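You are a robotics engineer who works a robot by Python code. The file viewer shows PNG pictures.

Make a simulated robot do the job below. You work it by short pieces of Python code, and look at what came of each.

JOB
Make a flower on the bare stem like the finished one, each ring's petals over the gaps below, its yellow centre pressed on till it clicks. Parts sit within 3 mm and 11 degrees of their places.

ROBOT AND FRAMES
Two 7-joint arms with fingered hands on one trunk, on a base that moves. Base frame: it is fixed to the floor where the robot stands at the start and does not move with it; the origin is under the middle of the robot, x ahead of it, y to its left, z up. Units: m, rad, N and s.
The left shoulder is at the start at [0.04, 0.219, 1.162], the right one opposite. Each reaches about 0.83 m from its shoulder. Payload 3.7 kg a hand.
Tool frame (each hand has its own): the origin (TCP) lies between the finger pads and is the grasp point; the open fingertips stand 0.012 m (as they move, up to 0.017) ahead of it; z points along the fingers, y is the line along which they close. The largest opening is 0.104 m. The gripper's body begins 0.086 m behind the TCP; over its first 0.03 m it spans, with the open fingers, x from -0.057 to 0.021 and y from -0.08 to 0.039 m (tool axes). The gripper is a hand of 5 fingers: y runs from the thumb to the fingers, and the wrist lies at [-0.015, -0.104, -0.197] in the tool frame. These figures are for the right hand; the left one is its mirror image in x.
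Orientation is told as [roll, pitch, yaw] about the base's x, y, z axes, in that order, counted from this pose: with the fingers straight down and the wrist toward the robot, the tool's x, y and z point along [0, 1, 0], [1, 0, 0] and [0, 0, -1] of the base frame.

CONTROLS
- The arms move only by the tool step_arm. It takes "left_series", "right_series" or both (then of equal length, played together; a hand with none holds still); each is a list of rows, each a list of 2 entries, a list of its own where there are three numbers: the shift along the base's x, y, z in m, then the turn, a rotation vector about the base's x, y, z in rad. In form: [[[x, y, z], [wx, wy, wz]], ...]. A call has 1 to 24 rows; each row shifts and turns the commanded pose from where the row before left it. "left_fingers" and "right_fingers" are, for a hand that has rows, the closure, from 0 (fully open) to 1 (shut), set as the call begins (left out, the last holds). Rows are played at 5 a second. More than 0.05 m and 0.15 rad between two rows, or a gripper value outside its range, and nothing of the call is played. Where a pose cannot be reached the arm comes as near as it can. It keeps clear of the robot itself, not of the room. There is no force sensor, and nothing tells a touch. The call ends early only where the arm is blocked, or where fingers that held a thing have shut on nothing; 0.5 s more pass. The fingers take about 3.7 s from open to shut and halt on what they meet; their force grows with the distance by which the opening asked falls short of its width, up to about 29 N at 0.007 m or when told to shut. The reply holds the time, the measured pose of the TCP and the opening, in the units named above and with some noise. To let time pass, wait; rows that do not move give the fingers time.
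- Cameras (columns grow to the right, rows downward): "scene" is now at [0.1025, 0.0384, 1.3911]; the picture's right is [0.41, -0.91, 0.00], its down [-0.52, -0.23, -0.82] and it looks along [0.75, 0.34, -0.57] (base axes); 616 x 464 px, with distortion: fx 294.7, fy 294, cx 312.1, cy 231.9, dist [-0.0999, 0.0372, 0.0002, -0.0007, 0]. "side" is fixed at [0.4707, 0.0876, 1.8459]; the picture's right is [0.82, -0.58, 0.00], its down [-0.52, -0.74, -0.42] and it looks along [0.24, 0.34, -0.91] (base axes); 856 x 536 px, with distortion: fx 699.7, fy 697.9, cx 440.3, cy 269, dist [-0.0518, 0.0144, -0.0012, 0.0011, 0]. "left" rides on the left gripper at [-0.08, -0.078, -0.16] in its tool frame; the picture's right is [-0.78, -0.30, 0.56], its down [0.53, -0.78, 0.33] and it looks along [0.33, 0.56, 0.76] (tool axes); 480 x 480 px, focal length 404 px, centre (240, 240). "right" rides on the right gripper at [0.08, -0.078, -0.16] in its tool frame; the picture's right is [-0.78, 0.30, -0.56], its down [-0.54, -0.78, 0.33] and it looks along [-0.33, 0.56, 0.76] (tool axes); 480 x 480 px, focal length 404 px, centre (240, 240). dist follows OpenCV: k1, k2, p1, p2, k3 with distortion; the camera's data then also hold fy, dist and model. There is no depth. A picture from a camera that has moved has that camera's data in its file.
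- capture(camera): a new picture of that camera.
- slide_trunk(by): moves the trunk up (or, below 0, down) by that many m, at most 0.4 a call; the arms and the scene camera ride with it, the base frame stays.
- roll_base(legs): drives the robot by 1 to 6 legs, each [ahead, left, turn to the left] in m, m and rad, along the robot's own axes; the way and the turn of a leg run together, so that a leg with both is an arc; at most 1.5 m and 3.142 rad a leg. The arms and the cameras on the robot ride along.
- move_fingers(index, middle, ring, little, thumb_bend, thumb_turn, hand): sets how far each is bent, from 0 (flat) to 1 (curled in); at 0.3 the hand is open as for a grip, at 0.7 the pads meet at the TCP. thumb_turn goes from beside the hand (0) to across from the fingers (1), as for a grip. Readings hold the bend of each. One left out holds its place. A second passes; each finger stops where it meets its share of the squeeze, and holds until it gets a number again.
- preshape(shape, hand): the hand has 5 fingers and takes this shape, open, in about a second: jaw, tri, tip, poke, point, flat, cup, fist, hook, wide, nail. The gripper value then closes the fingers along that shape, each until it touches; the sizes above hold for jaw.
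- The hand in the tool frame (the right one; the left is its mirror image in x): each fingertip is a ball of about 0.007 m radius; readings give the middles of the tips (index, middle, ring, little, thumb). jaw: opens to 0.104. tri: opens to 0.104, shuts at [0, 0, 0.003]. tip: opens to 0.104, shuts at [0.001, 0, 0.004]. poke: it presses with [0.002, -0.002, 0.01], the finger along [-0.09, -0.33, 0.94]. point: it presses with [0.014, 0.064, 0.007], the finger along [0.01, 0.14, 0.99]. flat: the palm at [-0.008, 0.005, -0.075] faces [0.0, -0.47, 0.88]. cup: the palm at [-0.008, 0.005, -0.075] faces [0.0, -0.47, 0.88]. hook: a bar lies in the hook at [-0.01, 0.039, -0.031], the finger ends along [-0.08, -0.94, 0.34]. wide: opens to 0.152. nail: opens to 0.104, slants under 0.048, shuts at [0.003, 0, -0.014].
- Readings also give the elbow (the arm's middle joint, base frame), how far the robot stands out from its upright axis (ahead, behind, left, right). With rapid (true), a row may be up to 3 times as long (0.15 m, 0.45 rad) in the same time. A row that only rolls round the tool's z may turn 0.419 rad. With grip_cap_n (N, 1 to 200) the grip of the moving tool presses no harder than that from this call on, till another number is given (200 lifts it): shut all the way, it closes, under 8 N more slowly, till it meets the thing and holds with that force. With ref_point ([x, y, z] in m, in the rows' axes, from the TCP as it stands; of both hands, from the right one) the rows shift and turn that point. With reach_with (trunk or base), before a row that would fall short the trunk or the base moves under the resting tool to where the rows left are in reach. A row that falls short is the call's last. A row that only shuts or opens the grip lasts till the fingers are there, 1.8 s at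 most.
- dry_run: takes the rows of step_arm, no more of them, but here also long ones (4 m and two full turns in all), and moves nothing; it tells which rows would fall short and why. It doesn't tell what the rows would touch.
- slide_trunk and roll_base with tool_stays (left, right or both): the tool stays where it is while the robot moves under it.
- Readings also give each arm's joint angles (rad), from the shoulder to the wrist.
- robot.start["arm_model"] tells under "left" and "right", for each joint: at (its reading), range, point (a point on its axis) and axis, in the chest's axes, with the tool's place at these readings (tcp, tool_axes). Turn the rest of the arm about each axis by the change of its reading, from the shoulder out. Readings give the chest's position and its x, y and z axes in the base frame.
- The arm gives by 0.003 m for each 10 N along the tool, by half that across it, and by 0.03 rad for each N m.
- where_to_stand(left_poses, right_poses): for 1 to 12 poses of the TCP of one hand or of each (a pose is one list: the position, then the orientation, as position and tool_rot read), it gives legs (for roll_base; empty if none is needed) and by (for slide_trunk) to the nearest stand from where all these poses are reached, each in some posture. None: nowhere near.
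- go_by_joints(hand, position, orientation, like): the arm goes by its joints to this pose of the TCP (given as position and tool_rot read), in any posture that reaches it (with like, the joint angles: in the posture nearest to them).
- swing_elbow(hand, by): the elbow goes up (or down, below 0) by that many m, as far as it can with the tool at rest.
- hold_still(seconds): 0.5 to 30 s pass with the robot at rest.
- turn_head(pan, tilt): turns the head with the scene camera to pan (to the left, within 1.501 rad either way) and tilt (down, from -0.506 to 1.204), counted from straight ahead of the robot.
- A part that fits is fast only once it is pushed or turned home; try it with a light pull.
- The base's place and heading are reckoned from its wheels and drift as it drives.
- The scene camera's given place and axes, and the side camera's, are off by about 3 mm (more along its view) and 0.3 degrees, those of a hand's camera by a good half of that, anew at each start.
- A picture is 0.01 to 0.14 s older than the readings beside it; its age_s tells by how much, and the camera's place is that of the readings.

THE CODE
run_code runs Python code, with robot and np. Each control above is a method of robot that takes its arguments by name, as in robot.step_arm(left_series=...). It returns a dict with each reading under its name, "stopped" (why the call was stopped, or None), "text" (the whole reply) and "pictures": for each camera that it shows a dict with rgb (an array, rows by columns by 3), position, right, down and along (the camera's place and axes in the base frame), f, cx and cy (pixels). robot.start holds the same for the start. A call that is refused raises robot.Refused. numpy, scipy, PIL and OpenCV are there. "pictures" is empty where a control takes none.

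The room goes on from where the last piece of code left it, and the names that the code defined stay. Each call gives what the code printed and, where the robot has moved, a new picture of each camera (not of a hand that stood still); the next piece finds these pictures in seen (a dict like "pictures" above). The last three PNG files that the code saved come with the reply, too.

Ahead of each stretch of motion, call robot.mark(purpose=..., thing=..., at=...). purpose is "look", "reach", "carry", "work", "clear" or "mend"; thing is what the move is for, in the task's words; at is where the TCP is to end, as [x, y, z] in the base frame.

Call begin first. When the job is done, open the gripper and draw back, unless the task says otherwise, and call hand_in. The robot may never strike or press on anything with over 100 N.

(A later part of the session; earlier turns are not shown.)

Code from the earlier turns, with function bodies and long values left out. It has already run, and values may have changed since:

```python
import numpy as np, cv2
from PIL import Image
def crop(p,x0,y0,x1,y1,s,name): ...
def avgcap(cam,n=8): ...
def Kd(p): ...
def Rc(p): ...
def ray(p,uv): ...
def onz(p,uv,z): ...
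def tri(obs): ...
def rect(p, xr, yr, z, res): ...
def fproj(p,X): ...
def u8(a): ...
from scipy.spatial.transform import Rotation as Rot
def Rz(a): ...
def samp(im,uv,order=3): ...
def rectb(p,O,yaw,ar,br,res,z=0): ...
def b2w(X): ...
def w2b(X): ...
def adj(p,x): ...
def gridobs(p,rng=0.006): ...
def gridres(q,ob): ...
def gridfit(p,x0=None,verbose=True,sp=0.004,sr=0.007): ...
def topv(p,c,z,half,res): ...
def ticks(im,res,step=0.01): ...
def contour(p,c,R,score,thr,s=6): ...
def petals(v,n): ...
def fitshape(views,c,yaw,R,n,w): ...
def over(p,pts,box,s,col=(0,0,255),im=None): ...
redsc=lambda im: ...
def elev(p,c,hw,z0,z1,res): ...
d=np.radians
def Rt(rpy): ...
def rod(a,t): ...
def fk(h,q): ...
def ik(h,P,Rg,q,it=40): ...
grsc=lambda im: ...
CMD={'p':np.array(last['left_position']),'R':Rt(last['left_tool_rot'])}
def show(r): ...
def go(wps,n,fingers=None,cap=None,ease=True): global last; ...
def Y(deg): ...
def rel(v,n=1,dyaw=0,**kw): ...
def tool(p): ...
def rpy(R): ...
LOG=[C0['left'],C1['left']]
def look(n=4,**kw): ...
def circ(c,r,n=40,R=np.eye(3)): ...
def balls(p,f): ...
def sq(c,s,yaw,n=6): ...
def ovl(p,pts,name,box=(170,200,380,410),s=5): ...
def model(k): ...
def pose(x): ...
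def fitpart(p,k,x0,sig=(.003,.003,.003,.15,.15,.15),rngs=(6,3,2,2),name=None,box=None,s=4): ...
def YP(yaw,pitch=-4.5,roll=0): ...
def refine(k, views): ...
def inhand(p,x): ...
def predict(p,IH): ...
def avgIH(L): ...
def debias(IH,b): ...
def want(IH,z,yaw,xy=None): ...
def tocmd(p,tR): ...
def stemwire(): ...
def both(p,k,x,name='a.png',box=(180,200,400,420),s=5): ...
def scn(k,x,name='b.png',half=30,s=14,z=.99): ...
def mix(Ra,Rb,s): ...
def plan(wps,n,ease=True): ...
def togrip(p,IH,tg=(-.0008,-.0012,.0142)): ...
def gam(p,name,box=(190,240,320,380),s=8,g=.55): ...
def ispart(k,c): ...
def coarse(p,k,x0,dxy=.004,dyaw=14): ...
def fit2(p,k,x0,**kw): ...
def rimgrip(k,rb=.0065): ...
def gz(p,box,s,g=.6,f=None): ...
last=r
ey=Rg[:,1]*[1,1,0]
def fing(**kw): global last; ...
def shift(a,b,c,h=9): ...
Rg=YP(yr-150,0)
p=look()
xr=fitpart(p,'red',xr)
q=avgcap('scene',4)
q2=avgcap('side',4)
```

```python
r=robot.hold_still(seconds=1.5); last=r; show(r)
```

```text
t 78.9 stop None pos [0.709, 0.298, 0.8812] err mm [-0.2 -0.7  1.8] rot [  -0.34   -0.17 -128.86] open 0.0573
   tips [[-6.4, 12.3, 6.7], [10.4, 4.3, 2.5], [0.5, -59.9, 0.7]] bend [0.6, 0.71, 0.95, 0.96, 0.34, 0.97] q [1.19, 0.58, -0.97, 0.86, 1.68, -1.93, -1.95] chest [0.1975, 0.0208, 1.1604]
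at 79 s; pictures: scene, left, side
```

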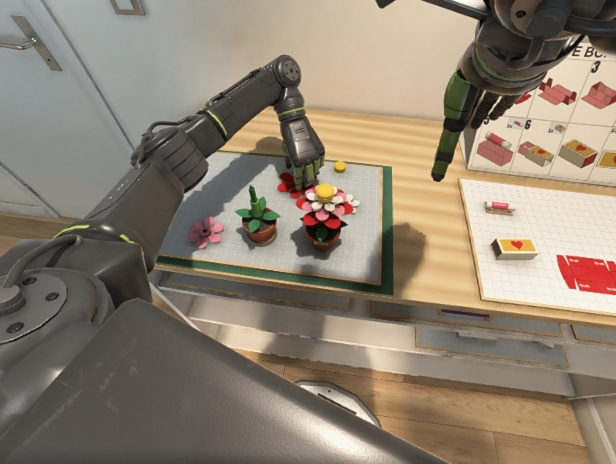

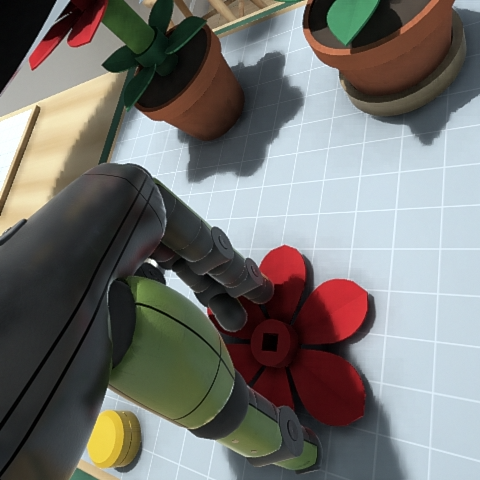

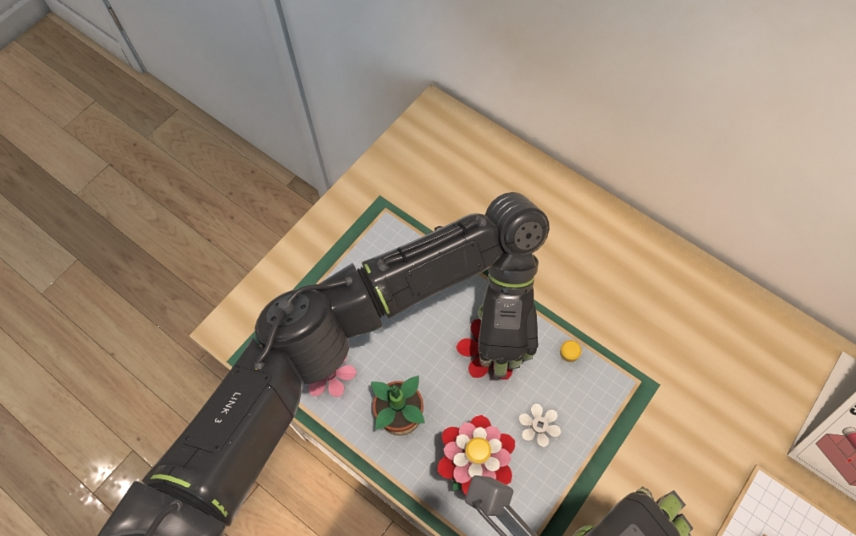

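```python
r=fing(index=0.50,thumb_bend=0.28)
r=fing(index=0.715)
p=look(); xr=fitpart(p,'red',xr); IH=inhand(p,xr)
ovl(p,[],'b.png',box=(150,200,400,480),s=4)
```

```text
t 80.2 stop None pos [0.709, 0.298, 0.8812] err mm [-0.2 -0.7  1.8] rot [  -0.34   -0.17 -128.86] open 0.0813
   tips [[-6.3, 35.1, 7.6], [10.4, 4.3, 2.5], [-0.3, -61.6, 0.9]] bend [0.44, 0.71, 0.95, 0.96, 0.33, 0.97] q [1.19, 0.58, -0.97, 0.86, 1.68, -1.93, -1.95] chest [0.1975, 0.0208, 1.1604]
t 81.2 stop None pos [0.709, 0.298, 0.8812] err mm [-0.2 -0.7  1.8] rot [  -0.34   -0.17 -128.86] open 0.0597
   tips [[-5.6, 13.0, 6.8], [10.4, 4.3, 2.5], [-0.3, -61.6, 0.9]] bend [0.61, 0.71, 0.95, 0.96, 0.33, 0.97] q [1.19, 0.58, -0.97, 0.86, 1.68, -1.93, -1.95] chest [0.1975, 0.0208, 1.1604]
n 82 mad mm 0.021 dx mm [ 0.7681 -0.0315 -2.0985] deg [-0.0816 -0.1554  0.1586] sd [0.22 0.1  0.19]
read tcp [0.7092 0.2967 0.8814] [  -0.27   -0.17 -128.97] seen tcp [0.7107 0.2965 0.8794] [  -0.1    -0.14 -128.81] diff [ 1.5 -0.2 -1.9] cmd [0.7092 0.2987 0.8794]
red pos [0.7189 0.3062 0.8561] tilt [-0.2  0.1] yaw 21.2 n 347 med px 0.3
part in tool mm [  0.3 -12.7  23.3] axis [-0.004 -0.002 -1.   ] tips in part [[-25.3, -7.8, 16.5], [-9.7, -17.3, 20.7], [42.0, 24.8, 22.5]]
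tips world [[0.6982 0.2898 0.8727]
 [0.7161 0.2866 0.8769]
 [0.7491 0.3446 0.8784]]
at 81 s; pictures: scene, side, b.png
```

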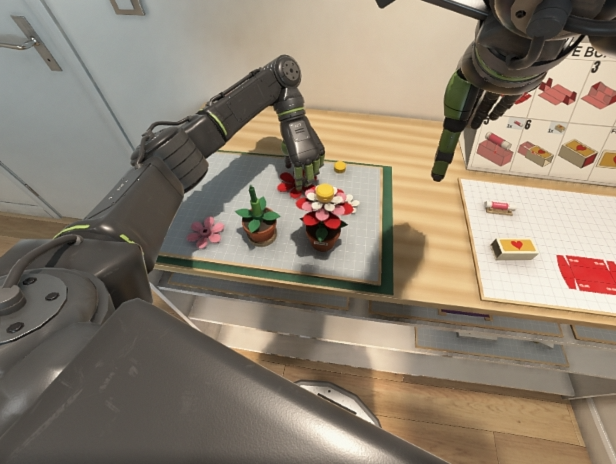

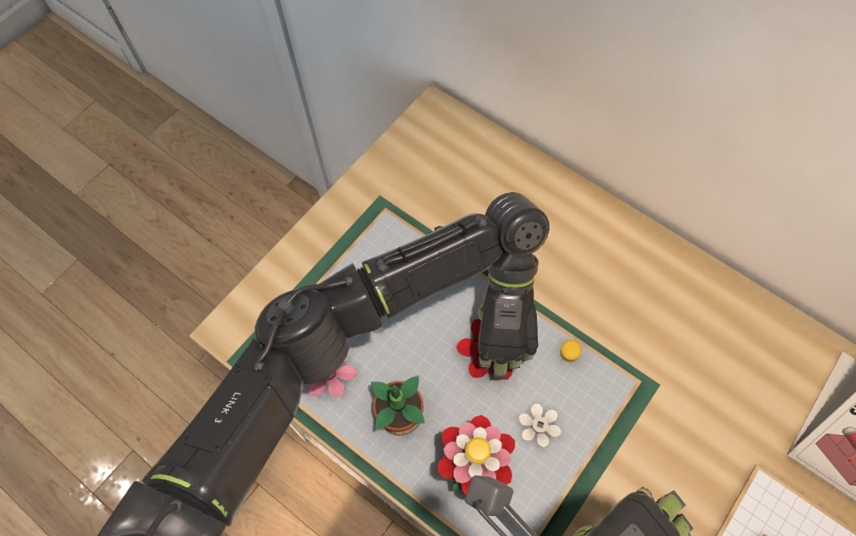

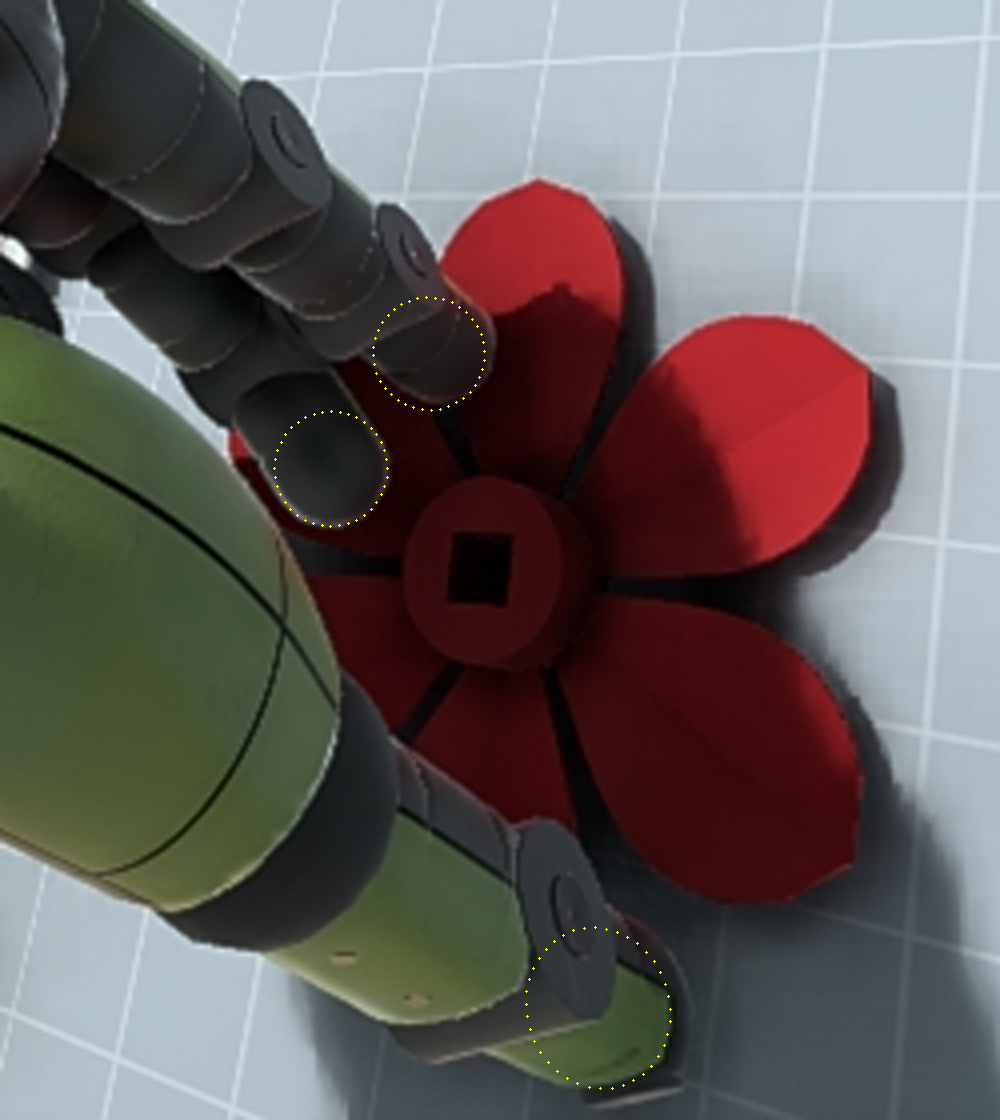

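```python
r=robot.hold_still(seconds=1.0); last=r; show(r)
p=look(); xr=fitpart(p,'red',xr); IH=inhand(p,xr)
ovl(p,[],'b.png',box=(150,200,400,480),s=4)
```

```text
t 82.2 stop None pos [0.709, 0.298, 0.8812] err mm [-0.2 -0.7  1.8] rot [  -0.34   -0.17 -128.86] open 0.0509
   tips [[-5.8, 5.6, 3.8], [10.4, 4.3, 2.5], [-0.3, -61.6, 0.9]] bend [0.71, 0.71, 0.95, 0.96, 0.34, 0.97] q [1.19, 0.58, -0.97, 0.86, 1.68, -1.93, -1.95] chest [0.1975, 0.0208, 1.1604]
n 82 mad mm 0.021 dx mm [ 0.7396 -0.0088 -2.0857] deg [-0.0824 -0.1628  0.1629] sd [0.22 0.1  0.19]
read tcp [0.7092 0.2967 0.8814] [  -0.27   -0.17 -128.97] seen tcp [0.7107 0.2965 0.8795] [  -0.09   -0.13 -128.8 ] diff [ 1.5 -0.2 -1.9] cmd [0.7092 0.2987 0.8794]
red pos [0.7189 0.3062 0.856 ] tilt [-0.1  0.1] yaw 21.2 n 339 med px 0.3
part in tool mm [  0.3 -12.7  23.4] axis [-0.002 -0.001 -1.   ] tips in part [[-18.9, -3.9, 19.6], [-9.7, -17.2, 20.9], [42.0, 24.9, 22.5]]
tips world [[0.7027 0.2957 0.8757]
 [0.7161 0.2866 0.877 ]
 [0.7491 0.3447 0.8784]]
at 82 s; pictures: scene, left, side, b.png
```

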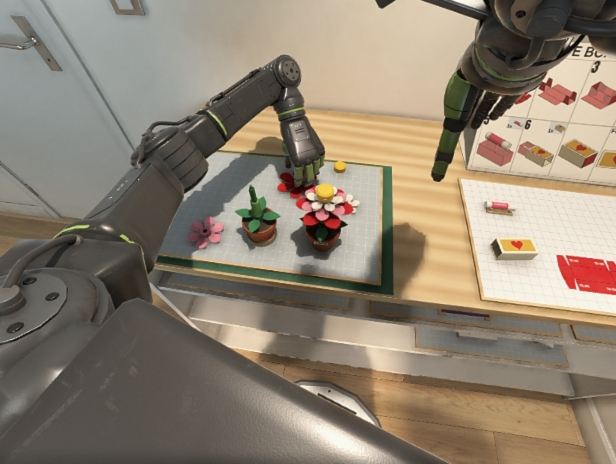

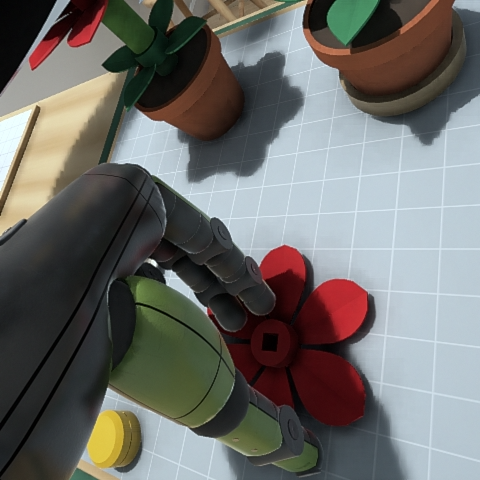

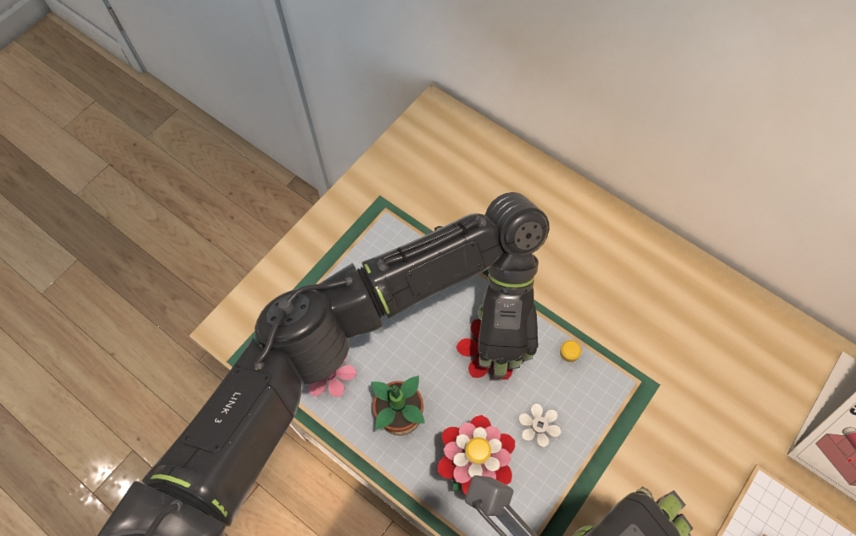

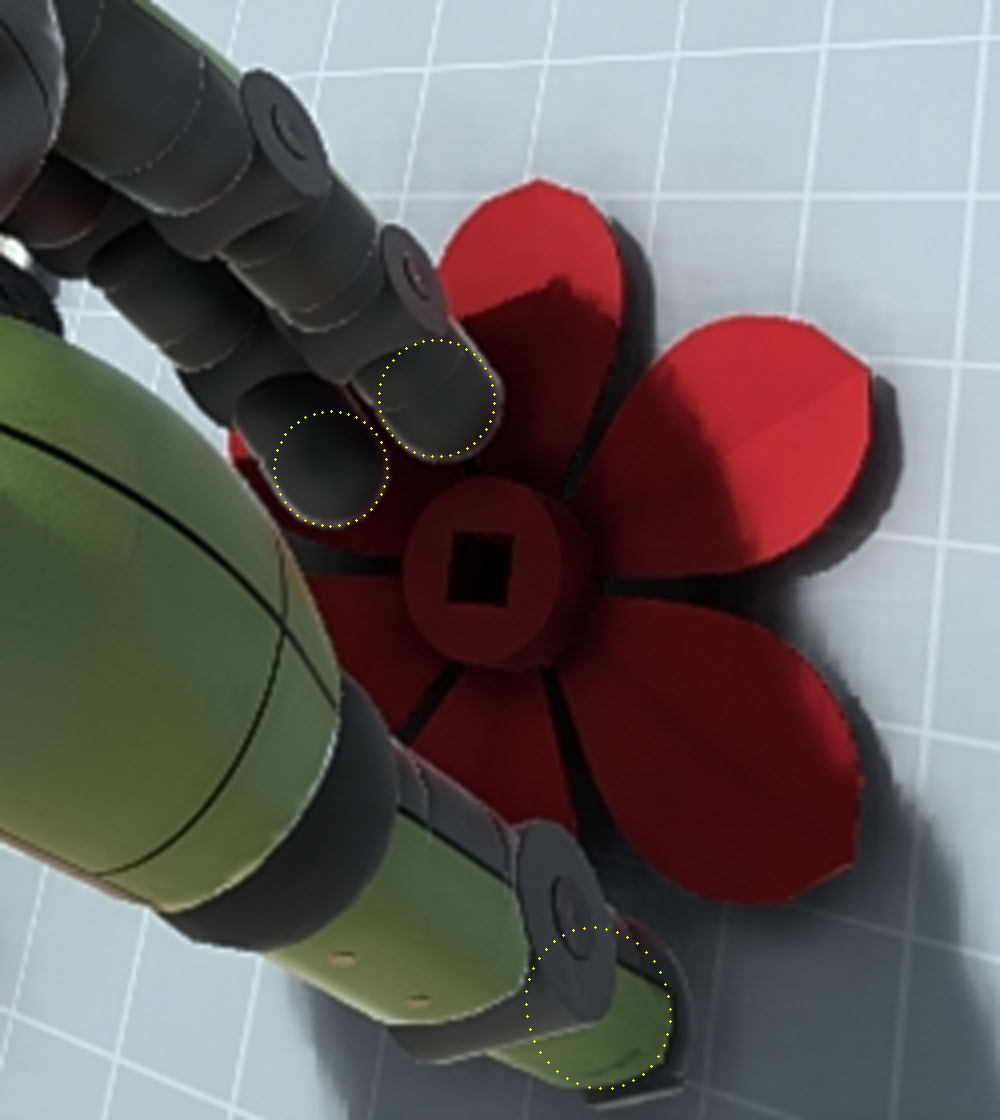

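```python
Rn=Rot.from_rotvec(Rg[:,0]*d(-.7)).as_matrix()@CMD['R']
r=go([(CMD['p']+ey*.002+[0,0,-.004],Rn),(CMD['p']+ey*.002+[0,0,-.0100],Rn)],5)
p=look(); xr=fit2(p,'red',xr,name='a.png'); IH=inhand(p,xr)
gam(p,'b.png',box=(150,200,400,480),s=4,g=.6)
```

```text
t 83.5 stop None pos [0.7082, 0.2975, 0.8728] err mm [0.2 0.4 3.4] rot [  -0.11   -0.69 -128.8 ] open 0.0509
   tips [[-5.8, 5.6, 3.8], [10.4, 4.3, 2.5], [-0.3, -61.6, 0.9]] bend [0.71, 0.71, 0.95, 0.96, 0.34, 0.97] q [1.18, 0.57, -0.97, 0.84, 1.67, -1.92, -1.97] chest [0.1974, 0.0208, 1.1604]
n 81 mad mm 0.012 dx mm [ 1.8926 -0.6296 -2.4364] deg [-0.1347 -0.1822  0.2288] sd [0.21 0.09 0.18]
read tcp [0.7069 0.2971 0.872 ] [  -0.25   -0.68 -129.01] seen tcp [0.7097 0.2962 0.8699] [  -0.03   -0.67 -128.78] diff [ 2.8 -1.  -2.1] cmd [0.708  0.2971 0.8694]
red pos [0.7189 0.3061 0.8566] tilt [ 1.6 -2.4] yaw 21.3 n 290 med px 0.34
part in tool mm [  0.9 -13.7  13.1] axis [-0.015  0.061 -0.998] tips in part [[-19.4, -3.6, 10.5], [-10.2, -17.0, 11.5], [41.6, 25.1, 9.3]]
at 84 s; pictures: scene, left, side, a.png, b.png
```

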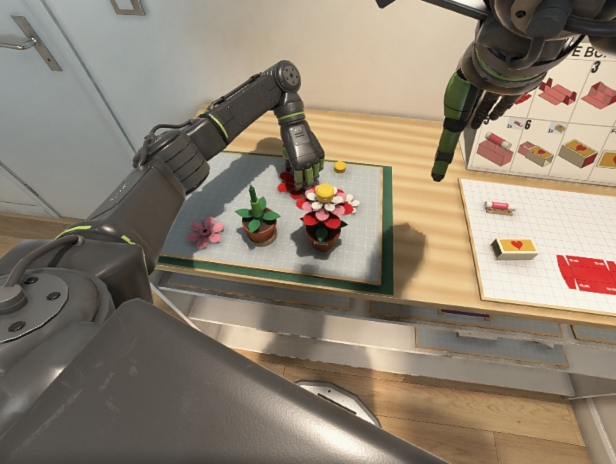

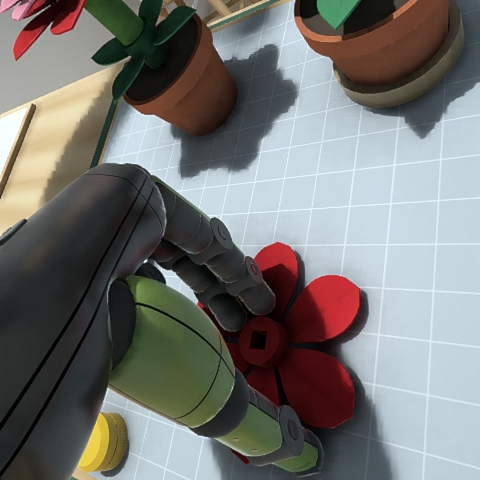

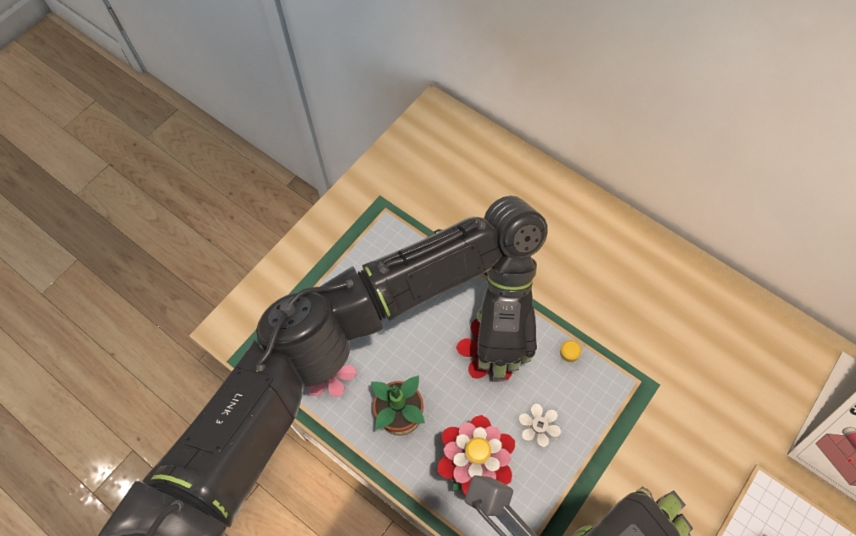

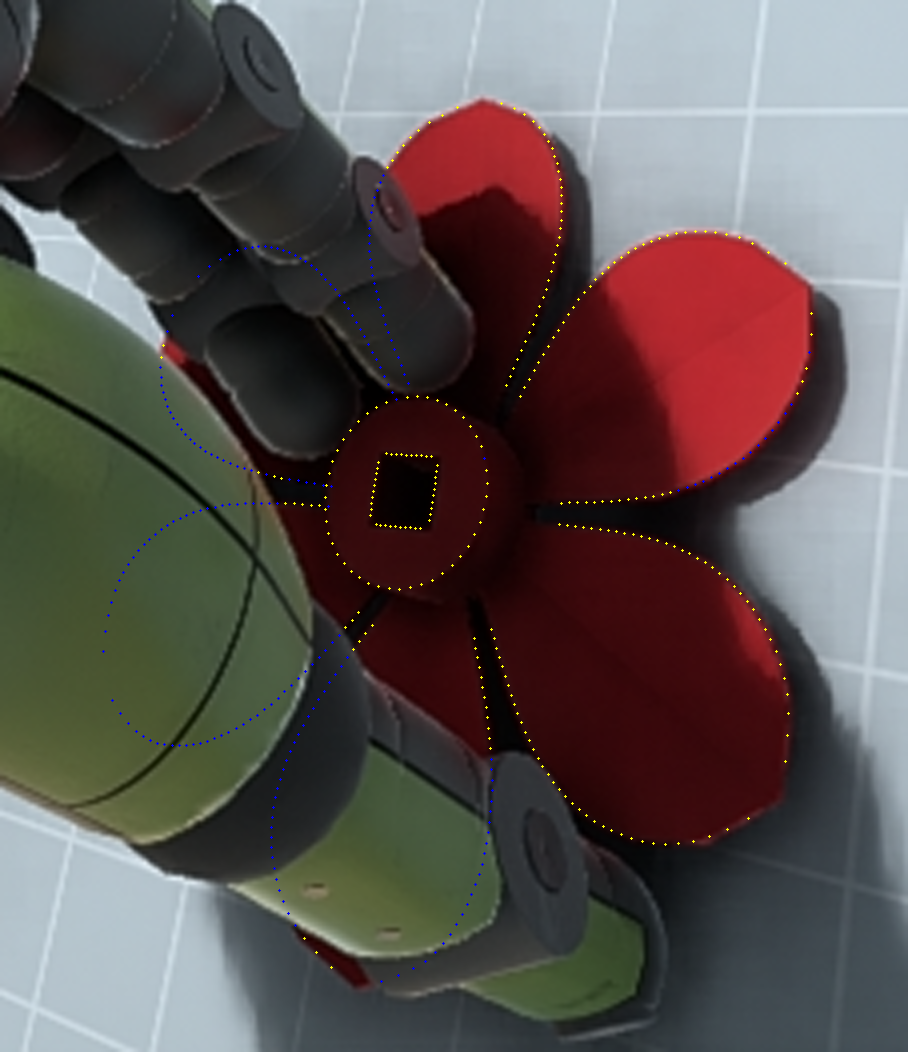

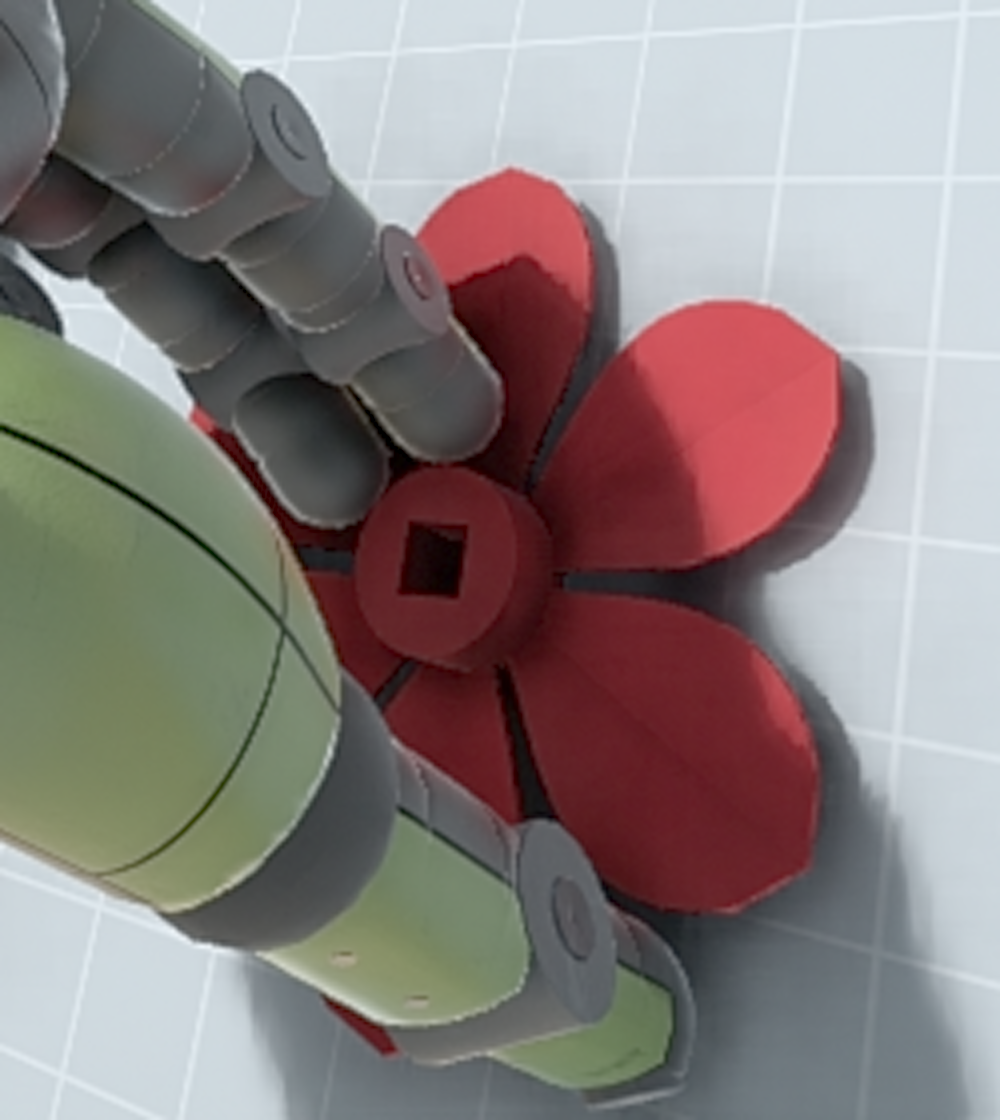

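```python
Rn=Rot.from_rotvec(Rg[:,0]*d(1.5)).as_matrix()@CMD['R']
r=go([(CMD['p']+[0,0,-.0009],Rn)],3,cap=8)
p=look(); xr=fitpart(p,'red',xr,name='a.png',rngs=(8,5,3,2,2)); IH=inhand(p,xr)
gam(p,'b.png',box=(150,200,400,480),s=4,g=.6)
```

```text
t 84.3 stop None pos [0.7069, 0.2964, 0.8717] err mm [-1.1 -0.7  3.2] rot [  -0.29    0.74 -129.03] open 0.0507
   tips [[-5.8, 5.6, 3.8], [10.4, 4.3, 2.5], [-0.3, -61.6, 0.9]] bend [0.71, 0.71, 0.95, 0.96, 0.34, 0.97] q [1.17, 0.59, -0.97, 0.89, 1.66, -1.91, -1.95] chest [0.1974, 0.0208, 1.1604]
n 77 mad mm 0.013 dx mm [ 1.3818 -1.3052 -0.9904] deg [ 0.0372 -0.2063  0.0865] sd [0.21 0.09 0.18]
read tcp [0.7066 0.2965 0.8701] [  -0.3     0.61 -128.9 ] seen tcp [0.7087 0.2953 0.8691] [  -0.16    0.77 -128.81] diff [ 2.1 -1.2 -1. ] cmd [0.708  0.2971 0.8685]
red pos [0.7189 0.3062 0.8579] tilt [ 6.1 -6.3] yaw 20.9 n 270 med px 0.34
part in tool mm [  1.1 -14.8  11.4] axis [-0.021  0.139 -0.99 ] tips in part [[-19.9, -3.8, 10.5], [-10.5, -17.1, 11.2], [40.7, 25.2, 3.9]]
at 84 s; pictures: scene, side, a.png, b.png
```

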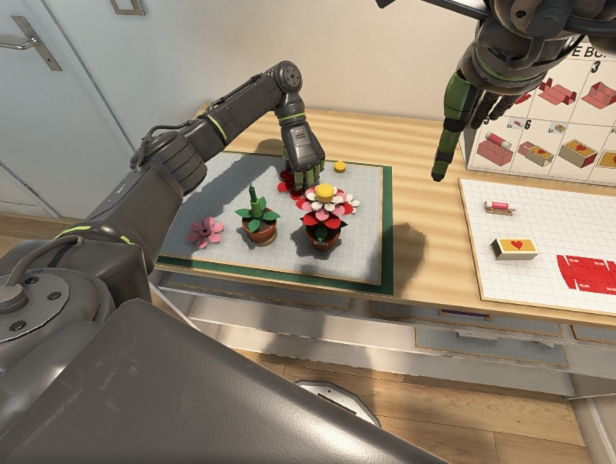

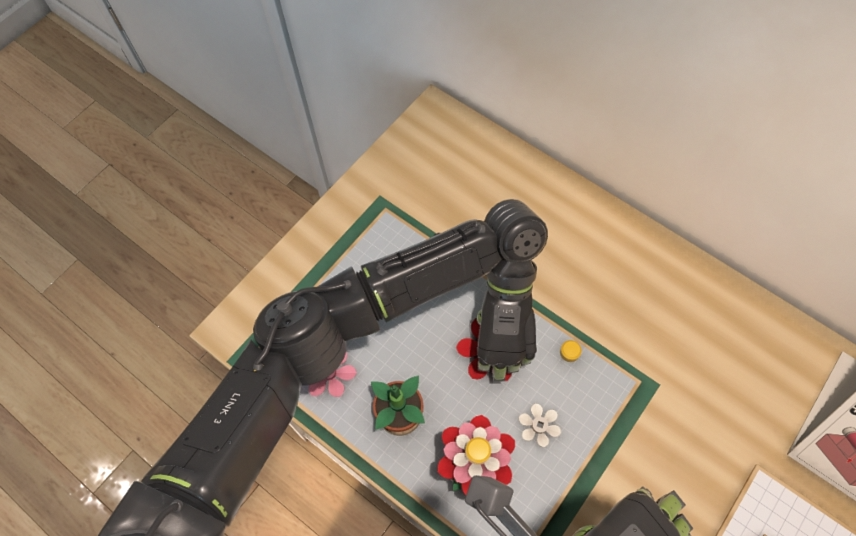

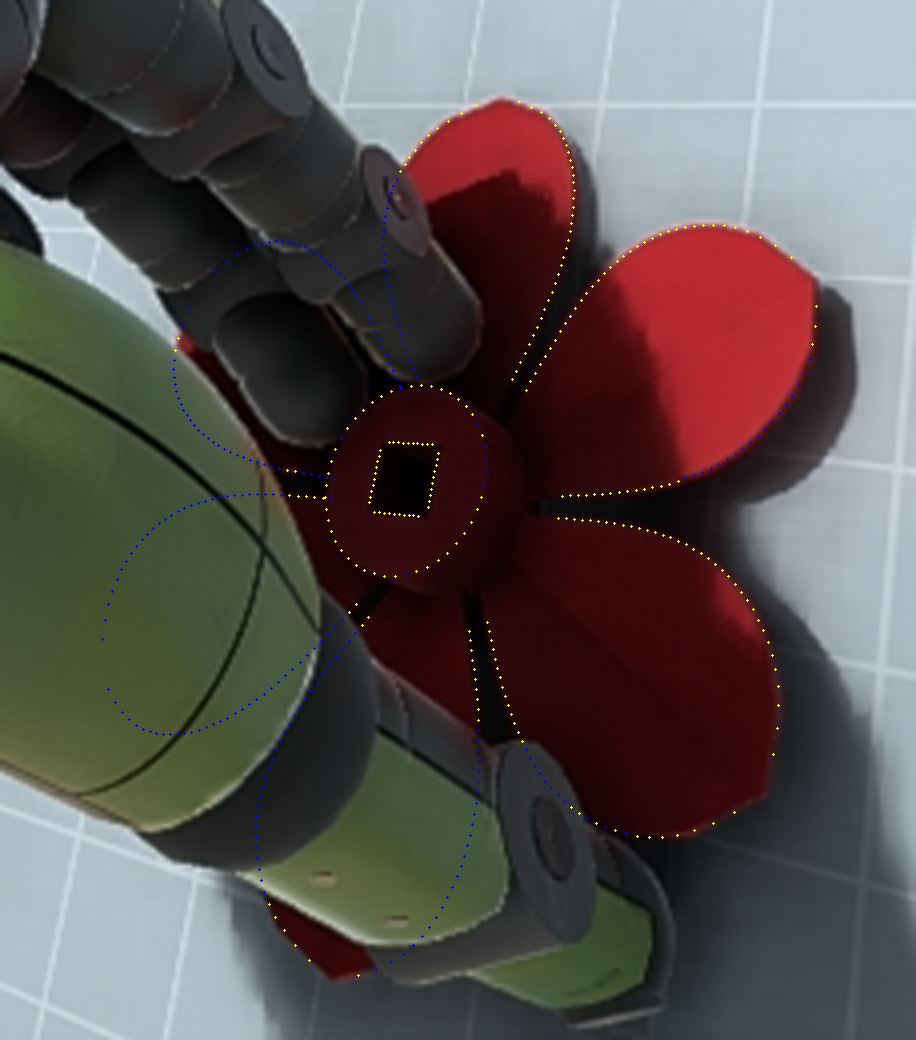

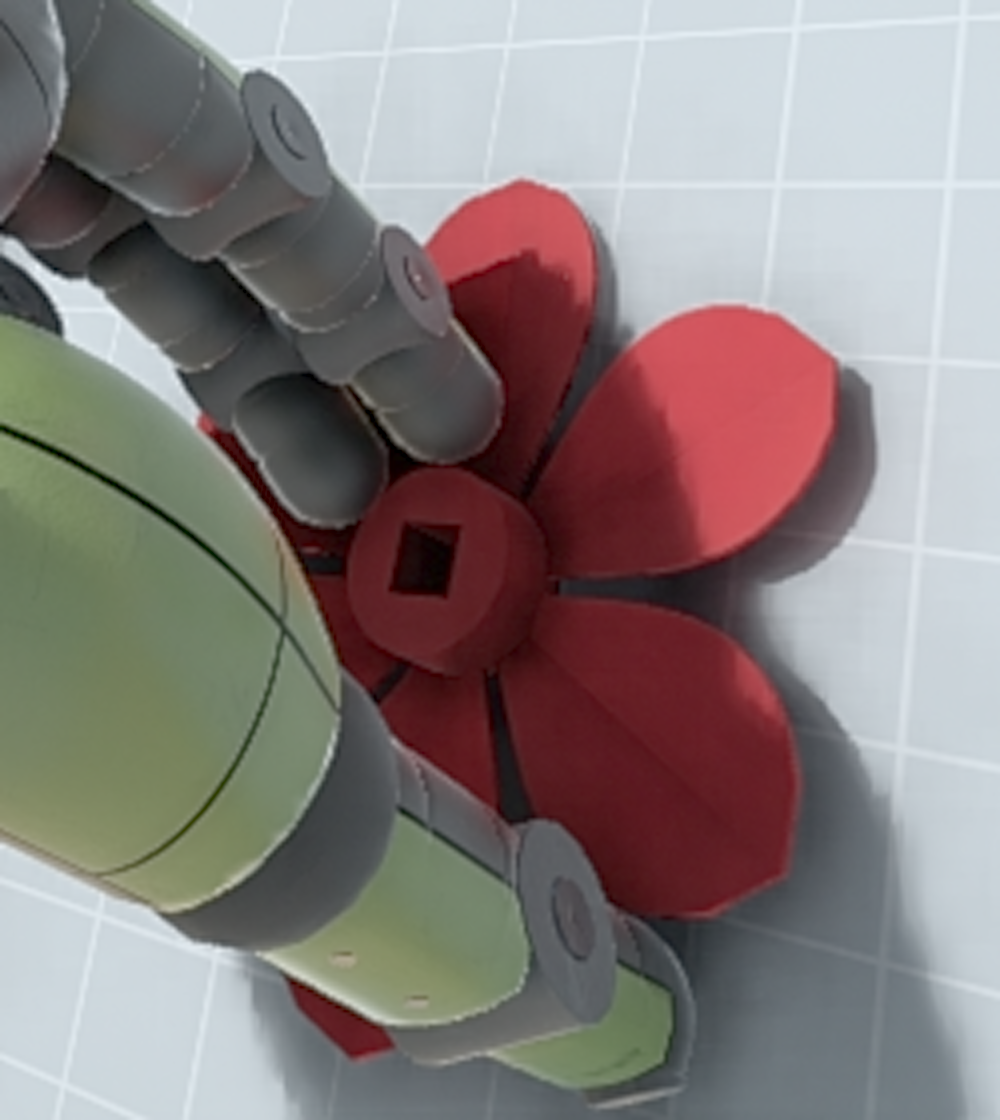

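```python
r=fing(thumb_bend=0.37)
r=robot.hold_still(seconds=0.8); last=r; show(r)
p=look(); xr=fit2(p,'red',xr,name='a.png'); IH=inhand(p,xr)
gam(p,'b.png',box=(150,200,400,480),s=4,g=.6)
```

```text
t 85.7 stop None pos [0.7069, 0.2967, 0.872] err mm [-1.1 -0.4  3.5] rot [  -0.29    0.74 -129.03] open 0.0416
   tips [[-5.8, 5.6, 3.8], [10.4, 4.3, 2.5], [-0.4, -50.6, 2.9]] bend [0.71, 0.71, 0.95, 0.96, 0.41, 0.99] q [1.17, 0.59, -0.97, 0.88, 1.66, -1.91, -1.95] chest [0.1974, 0.0208, 1.1604]
t 86.5 stop None pos [0.7066, 0.2966, 0.872] err mm [-1.4 -0.5  3.5] rot [  -0.29    0.74 -129.03] open 0.0411
   tips [[-5.4, 5.2, 3.0], [9.9, 5.3, 3.3], [0.9, -51.2, 3.4]] bend [0.71, 0.71, 0.95, 0.96, 0.39, 0.99] q [1.17, 0.59, -0.97, 0.88, 1.66, -1.91, -1.95] chest [0.1972, 0.0207, 1.1604]
n 76 mad mm 0.013 dx mm [ 1.3417 -1.2912 -0.9596] deg [ 0.0371 -0.2109  0.0912] sd [0.22 0.1  0.18]
read tcp [0.7064 0.2966 0.8704] [  -0.31    0.55 -128.91] seen tcp [0.7085 0.2954 0.8694] [  -0.17    0.71 -128.82] diff [ 2.1 -1.2 -1. ] cmd [0.708  0.2971 0.8685]
red pos [0.7172 0.3045 0.8579] tilt [ 6.8 -5.7] yaw 23.1 n 289 med px 0.35
part in tool mm [  1.1 -12.4  11.7] axis [-0.007  0.142 -0.99 ] tips in part [[-17.3, -2.0, 11.1], [-10.3, -15.5, 10.7], [34.8, 18.7, 2.7]]
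at 86 s; pictures: scene, left, side, a.png, b.png
```

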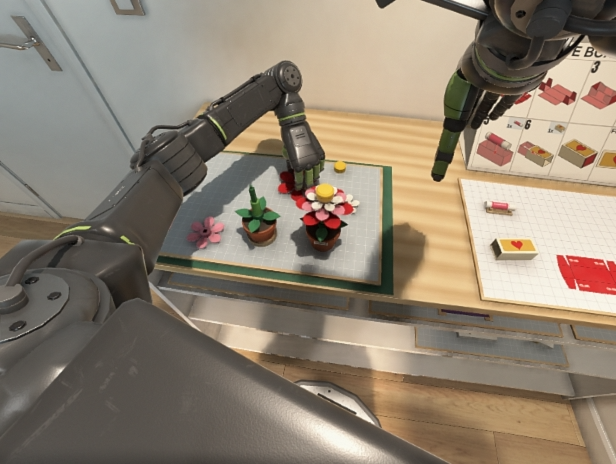

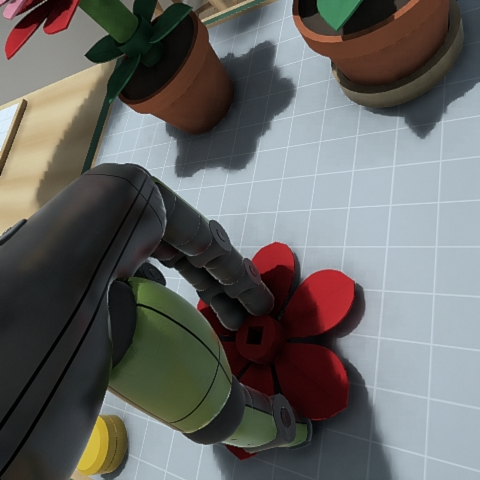

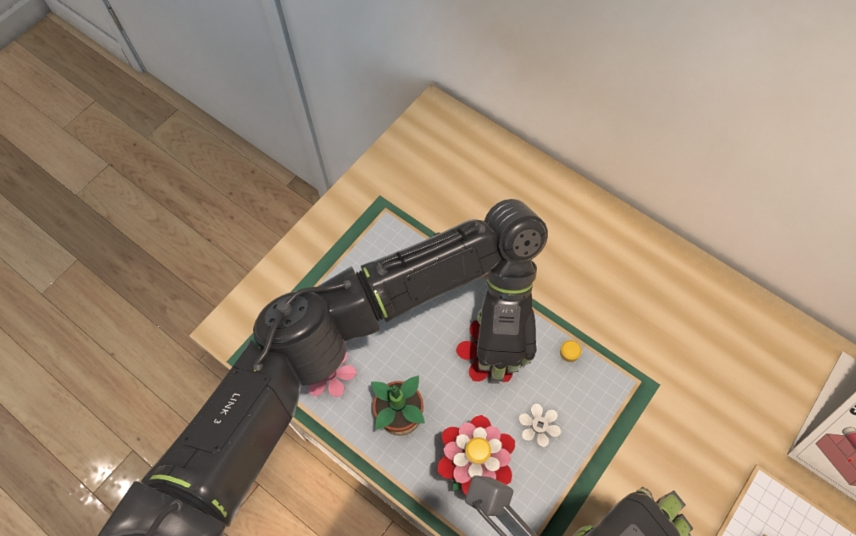

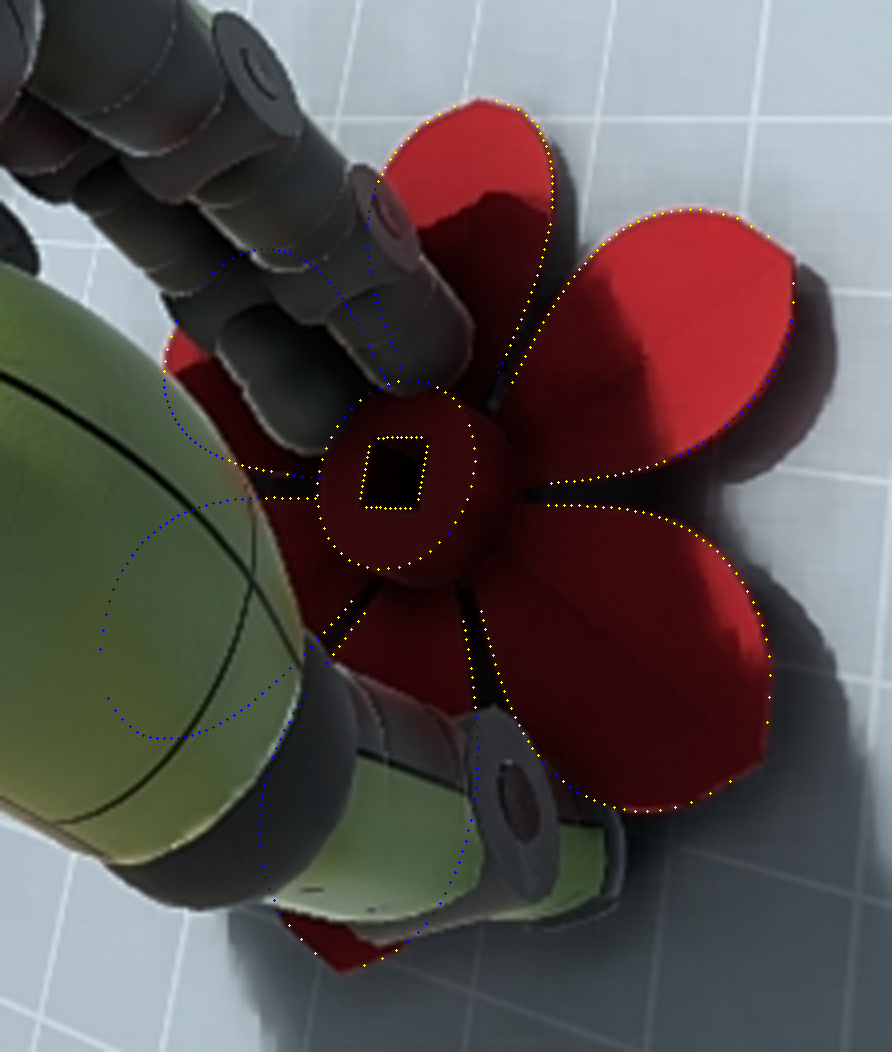

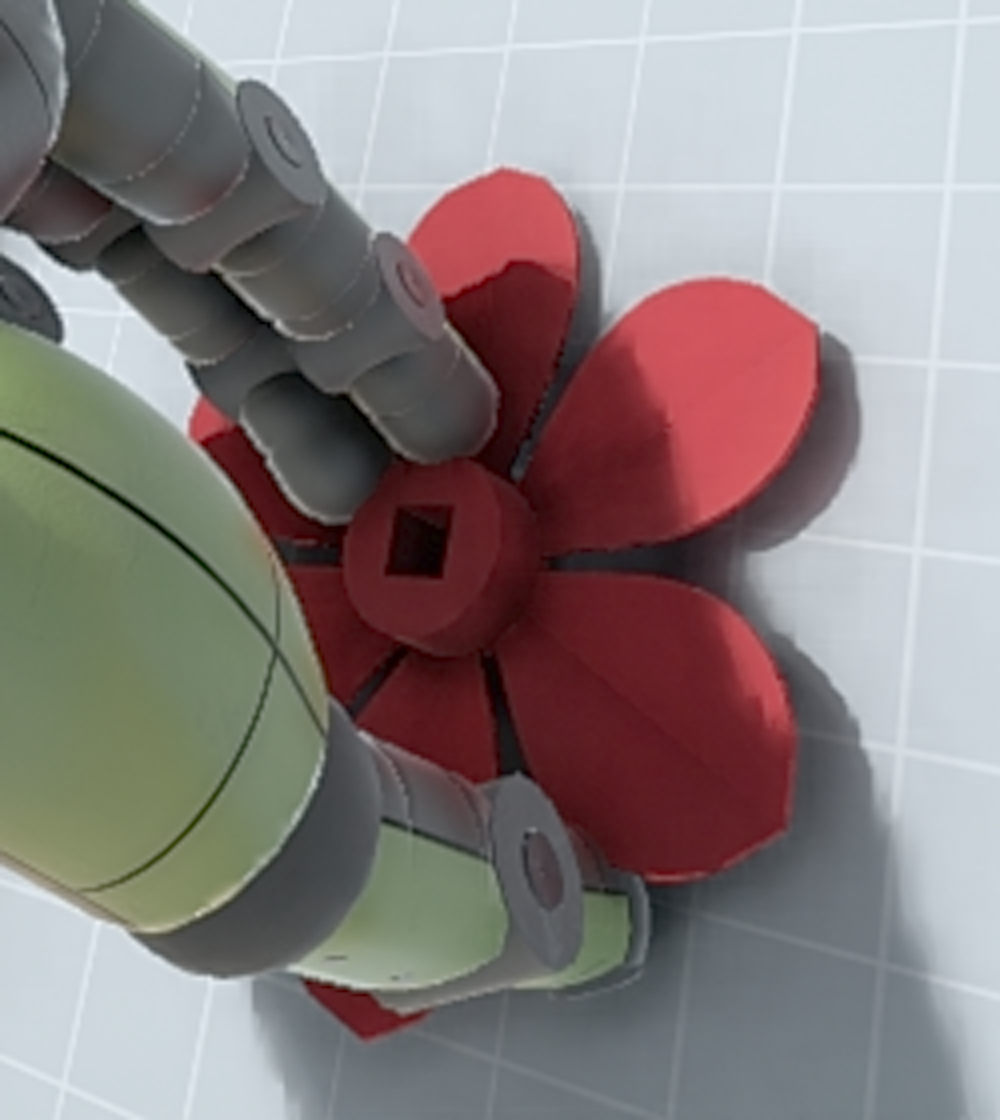

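```python
robot.mark(purpose='carry',thing='red petal ring',at=[0.565,0.296,0.978])
g=tocmd(p,want(IH,.872,np.degrees(xr[5])+6,xy=xr[:2])); Rn=mix(CMD['R'],g[1],.5); print(g[0],rpy(g[1]))
w=[(CMD['p']+[0,0,.005],CMD['R']),(CMD['p']+[0,0,.015],Rn)]
t=robot.dry_run(left_series=plan(w,6)[0])['text']; print(t)
if t.startswith('every'): r=go(w,6)
else: r=rel([0,0,.014],5)
p=look(); x=fit2(p,'red',predict(p,IH),name='a.png'); IH=inhand(p,x)
```

```text
[0.71   0.2979 0.8844] [  -0.46   -7.63 -123.07]
every row is in reach
left fingertips at the last pose, as now bent (base frame): [[0.7, 0.295, 0.883], [0.713, 0.286, 0.882], [0.734, 0.29, 0.94], [0.744, 0.285, 0.947], [0.738, 0.337, 0.879]]
t 87.9 stop None pos [0.708, 0.2964, 0.8854] err mm [ 0.  -0.7  1.9] rot [  -0.34   -3.38 -126.11] open 0.0411
   tips [[-5.4, 5.2, 3.0], [9.9, 5.3, 3.3], [0.9, -51.2, 3.4]] bend [0.71, 0.71, 0.95, 0.96, 0.39, 0.99] q [1.18, 0.58, -0.94, 0.82, 1.7, -1.95, -1.93] chest [0.1975, 0.0209, 1.1604]
n 76 mad mm 0.034 dx mm [ 2.6554 -1.5317 -1.9645] deg [-0.0018  0.0349  0.2127] sd [0.28 0.1  0.29]
read tcp [0.7058 0.2975 0.8847] [  -0.2    -3.42 -126.18] seen tcp [0.7088 0.296  0.8827] [  -0.23   -3.45 -125.96] diff [ 3.  -1.5 -2. ] cmd [0.708  0.2971 0.8835]
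red pos [0.7167 0.3048 0.8698] tilt [ 4.5 -3.6] yaw 25.8 n 287 med px 0.31
part in tool mm [  1.2 -12.5  12.2] axis [-0.009  0.16  -0.987] tips in part [[-17.2, -1.8, 12.0], [-10.1, -15.3, 11.6], [34.8, 19.0, 2.5]]
at 88 s; pictures: scene, left, side, a.png
```

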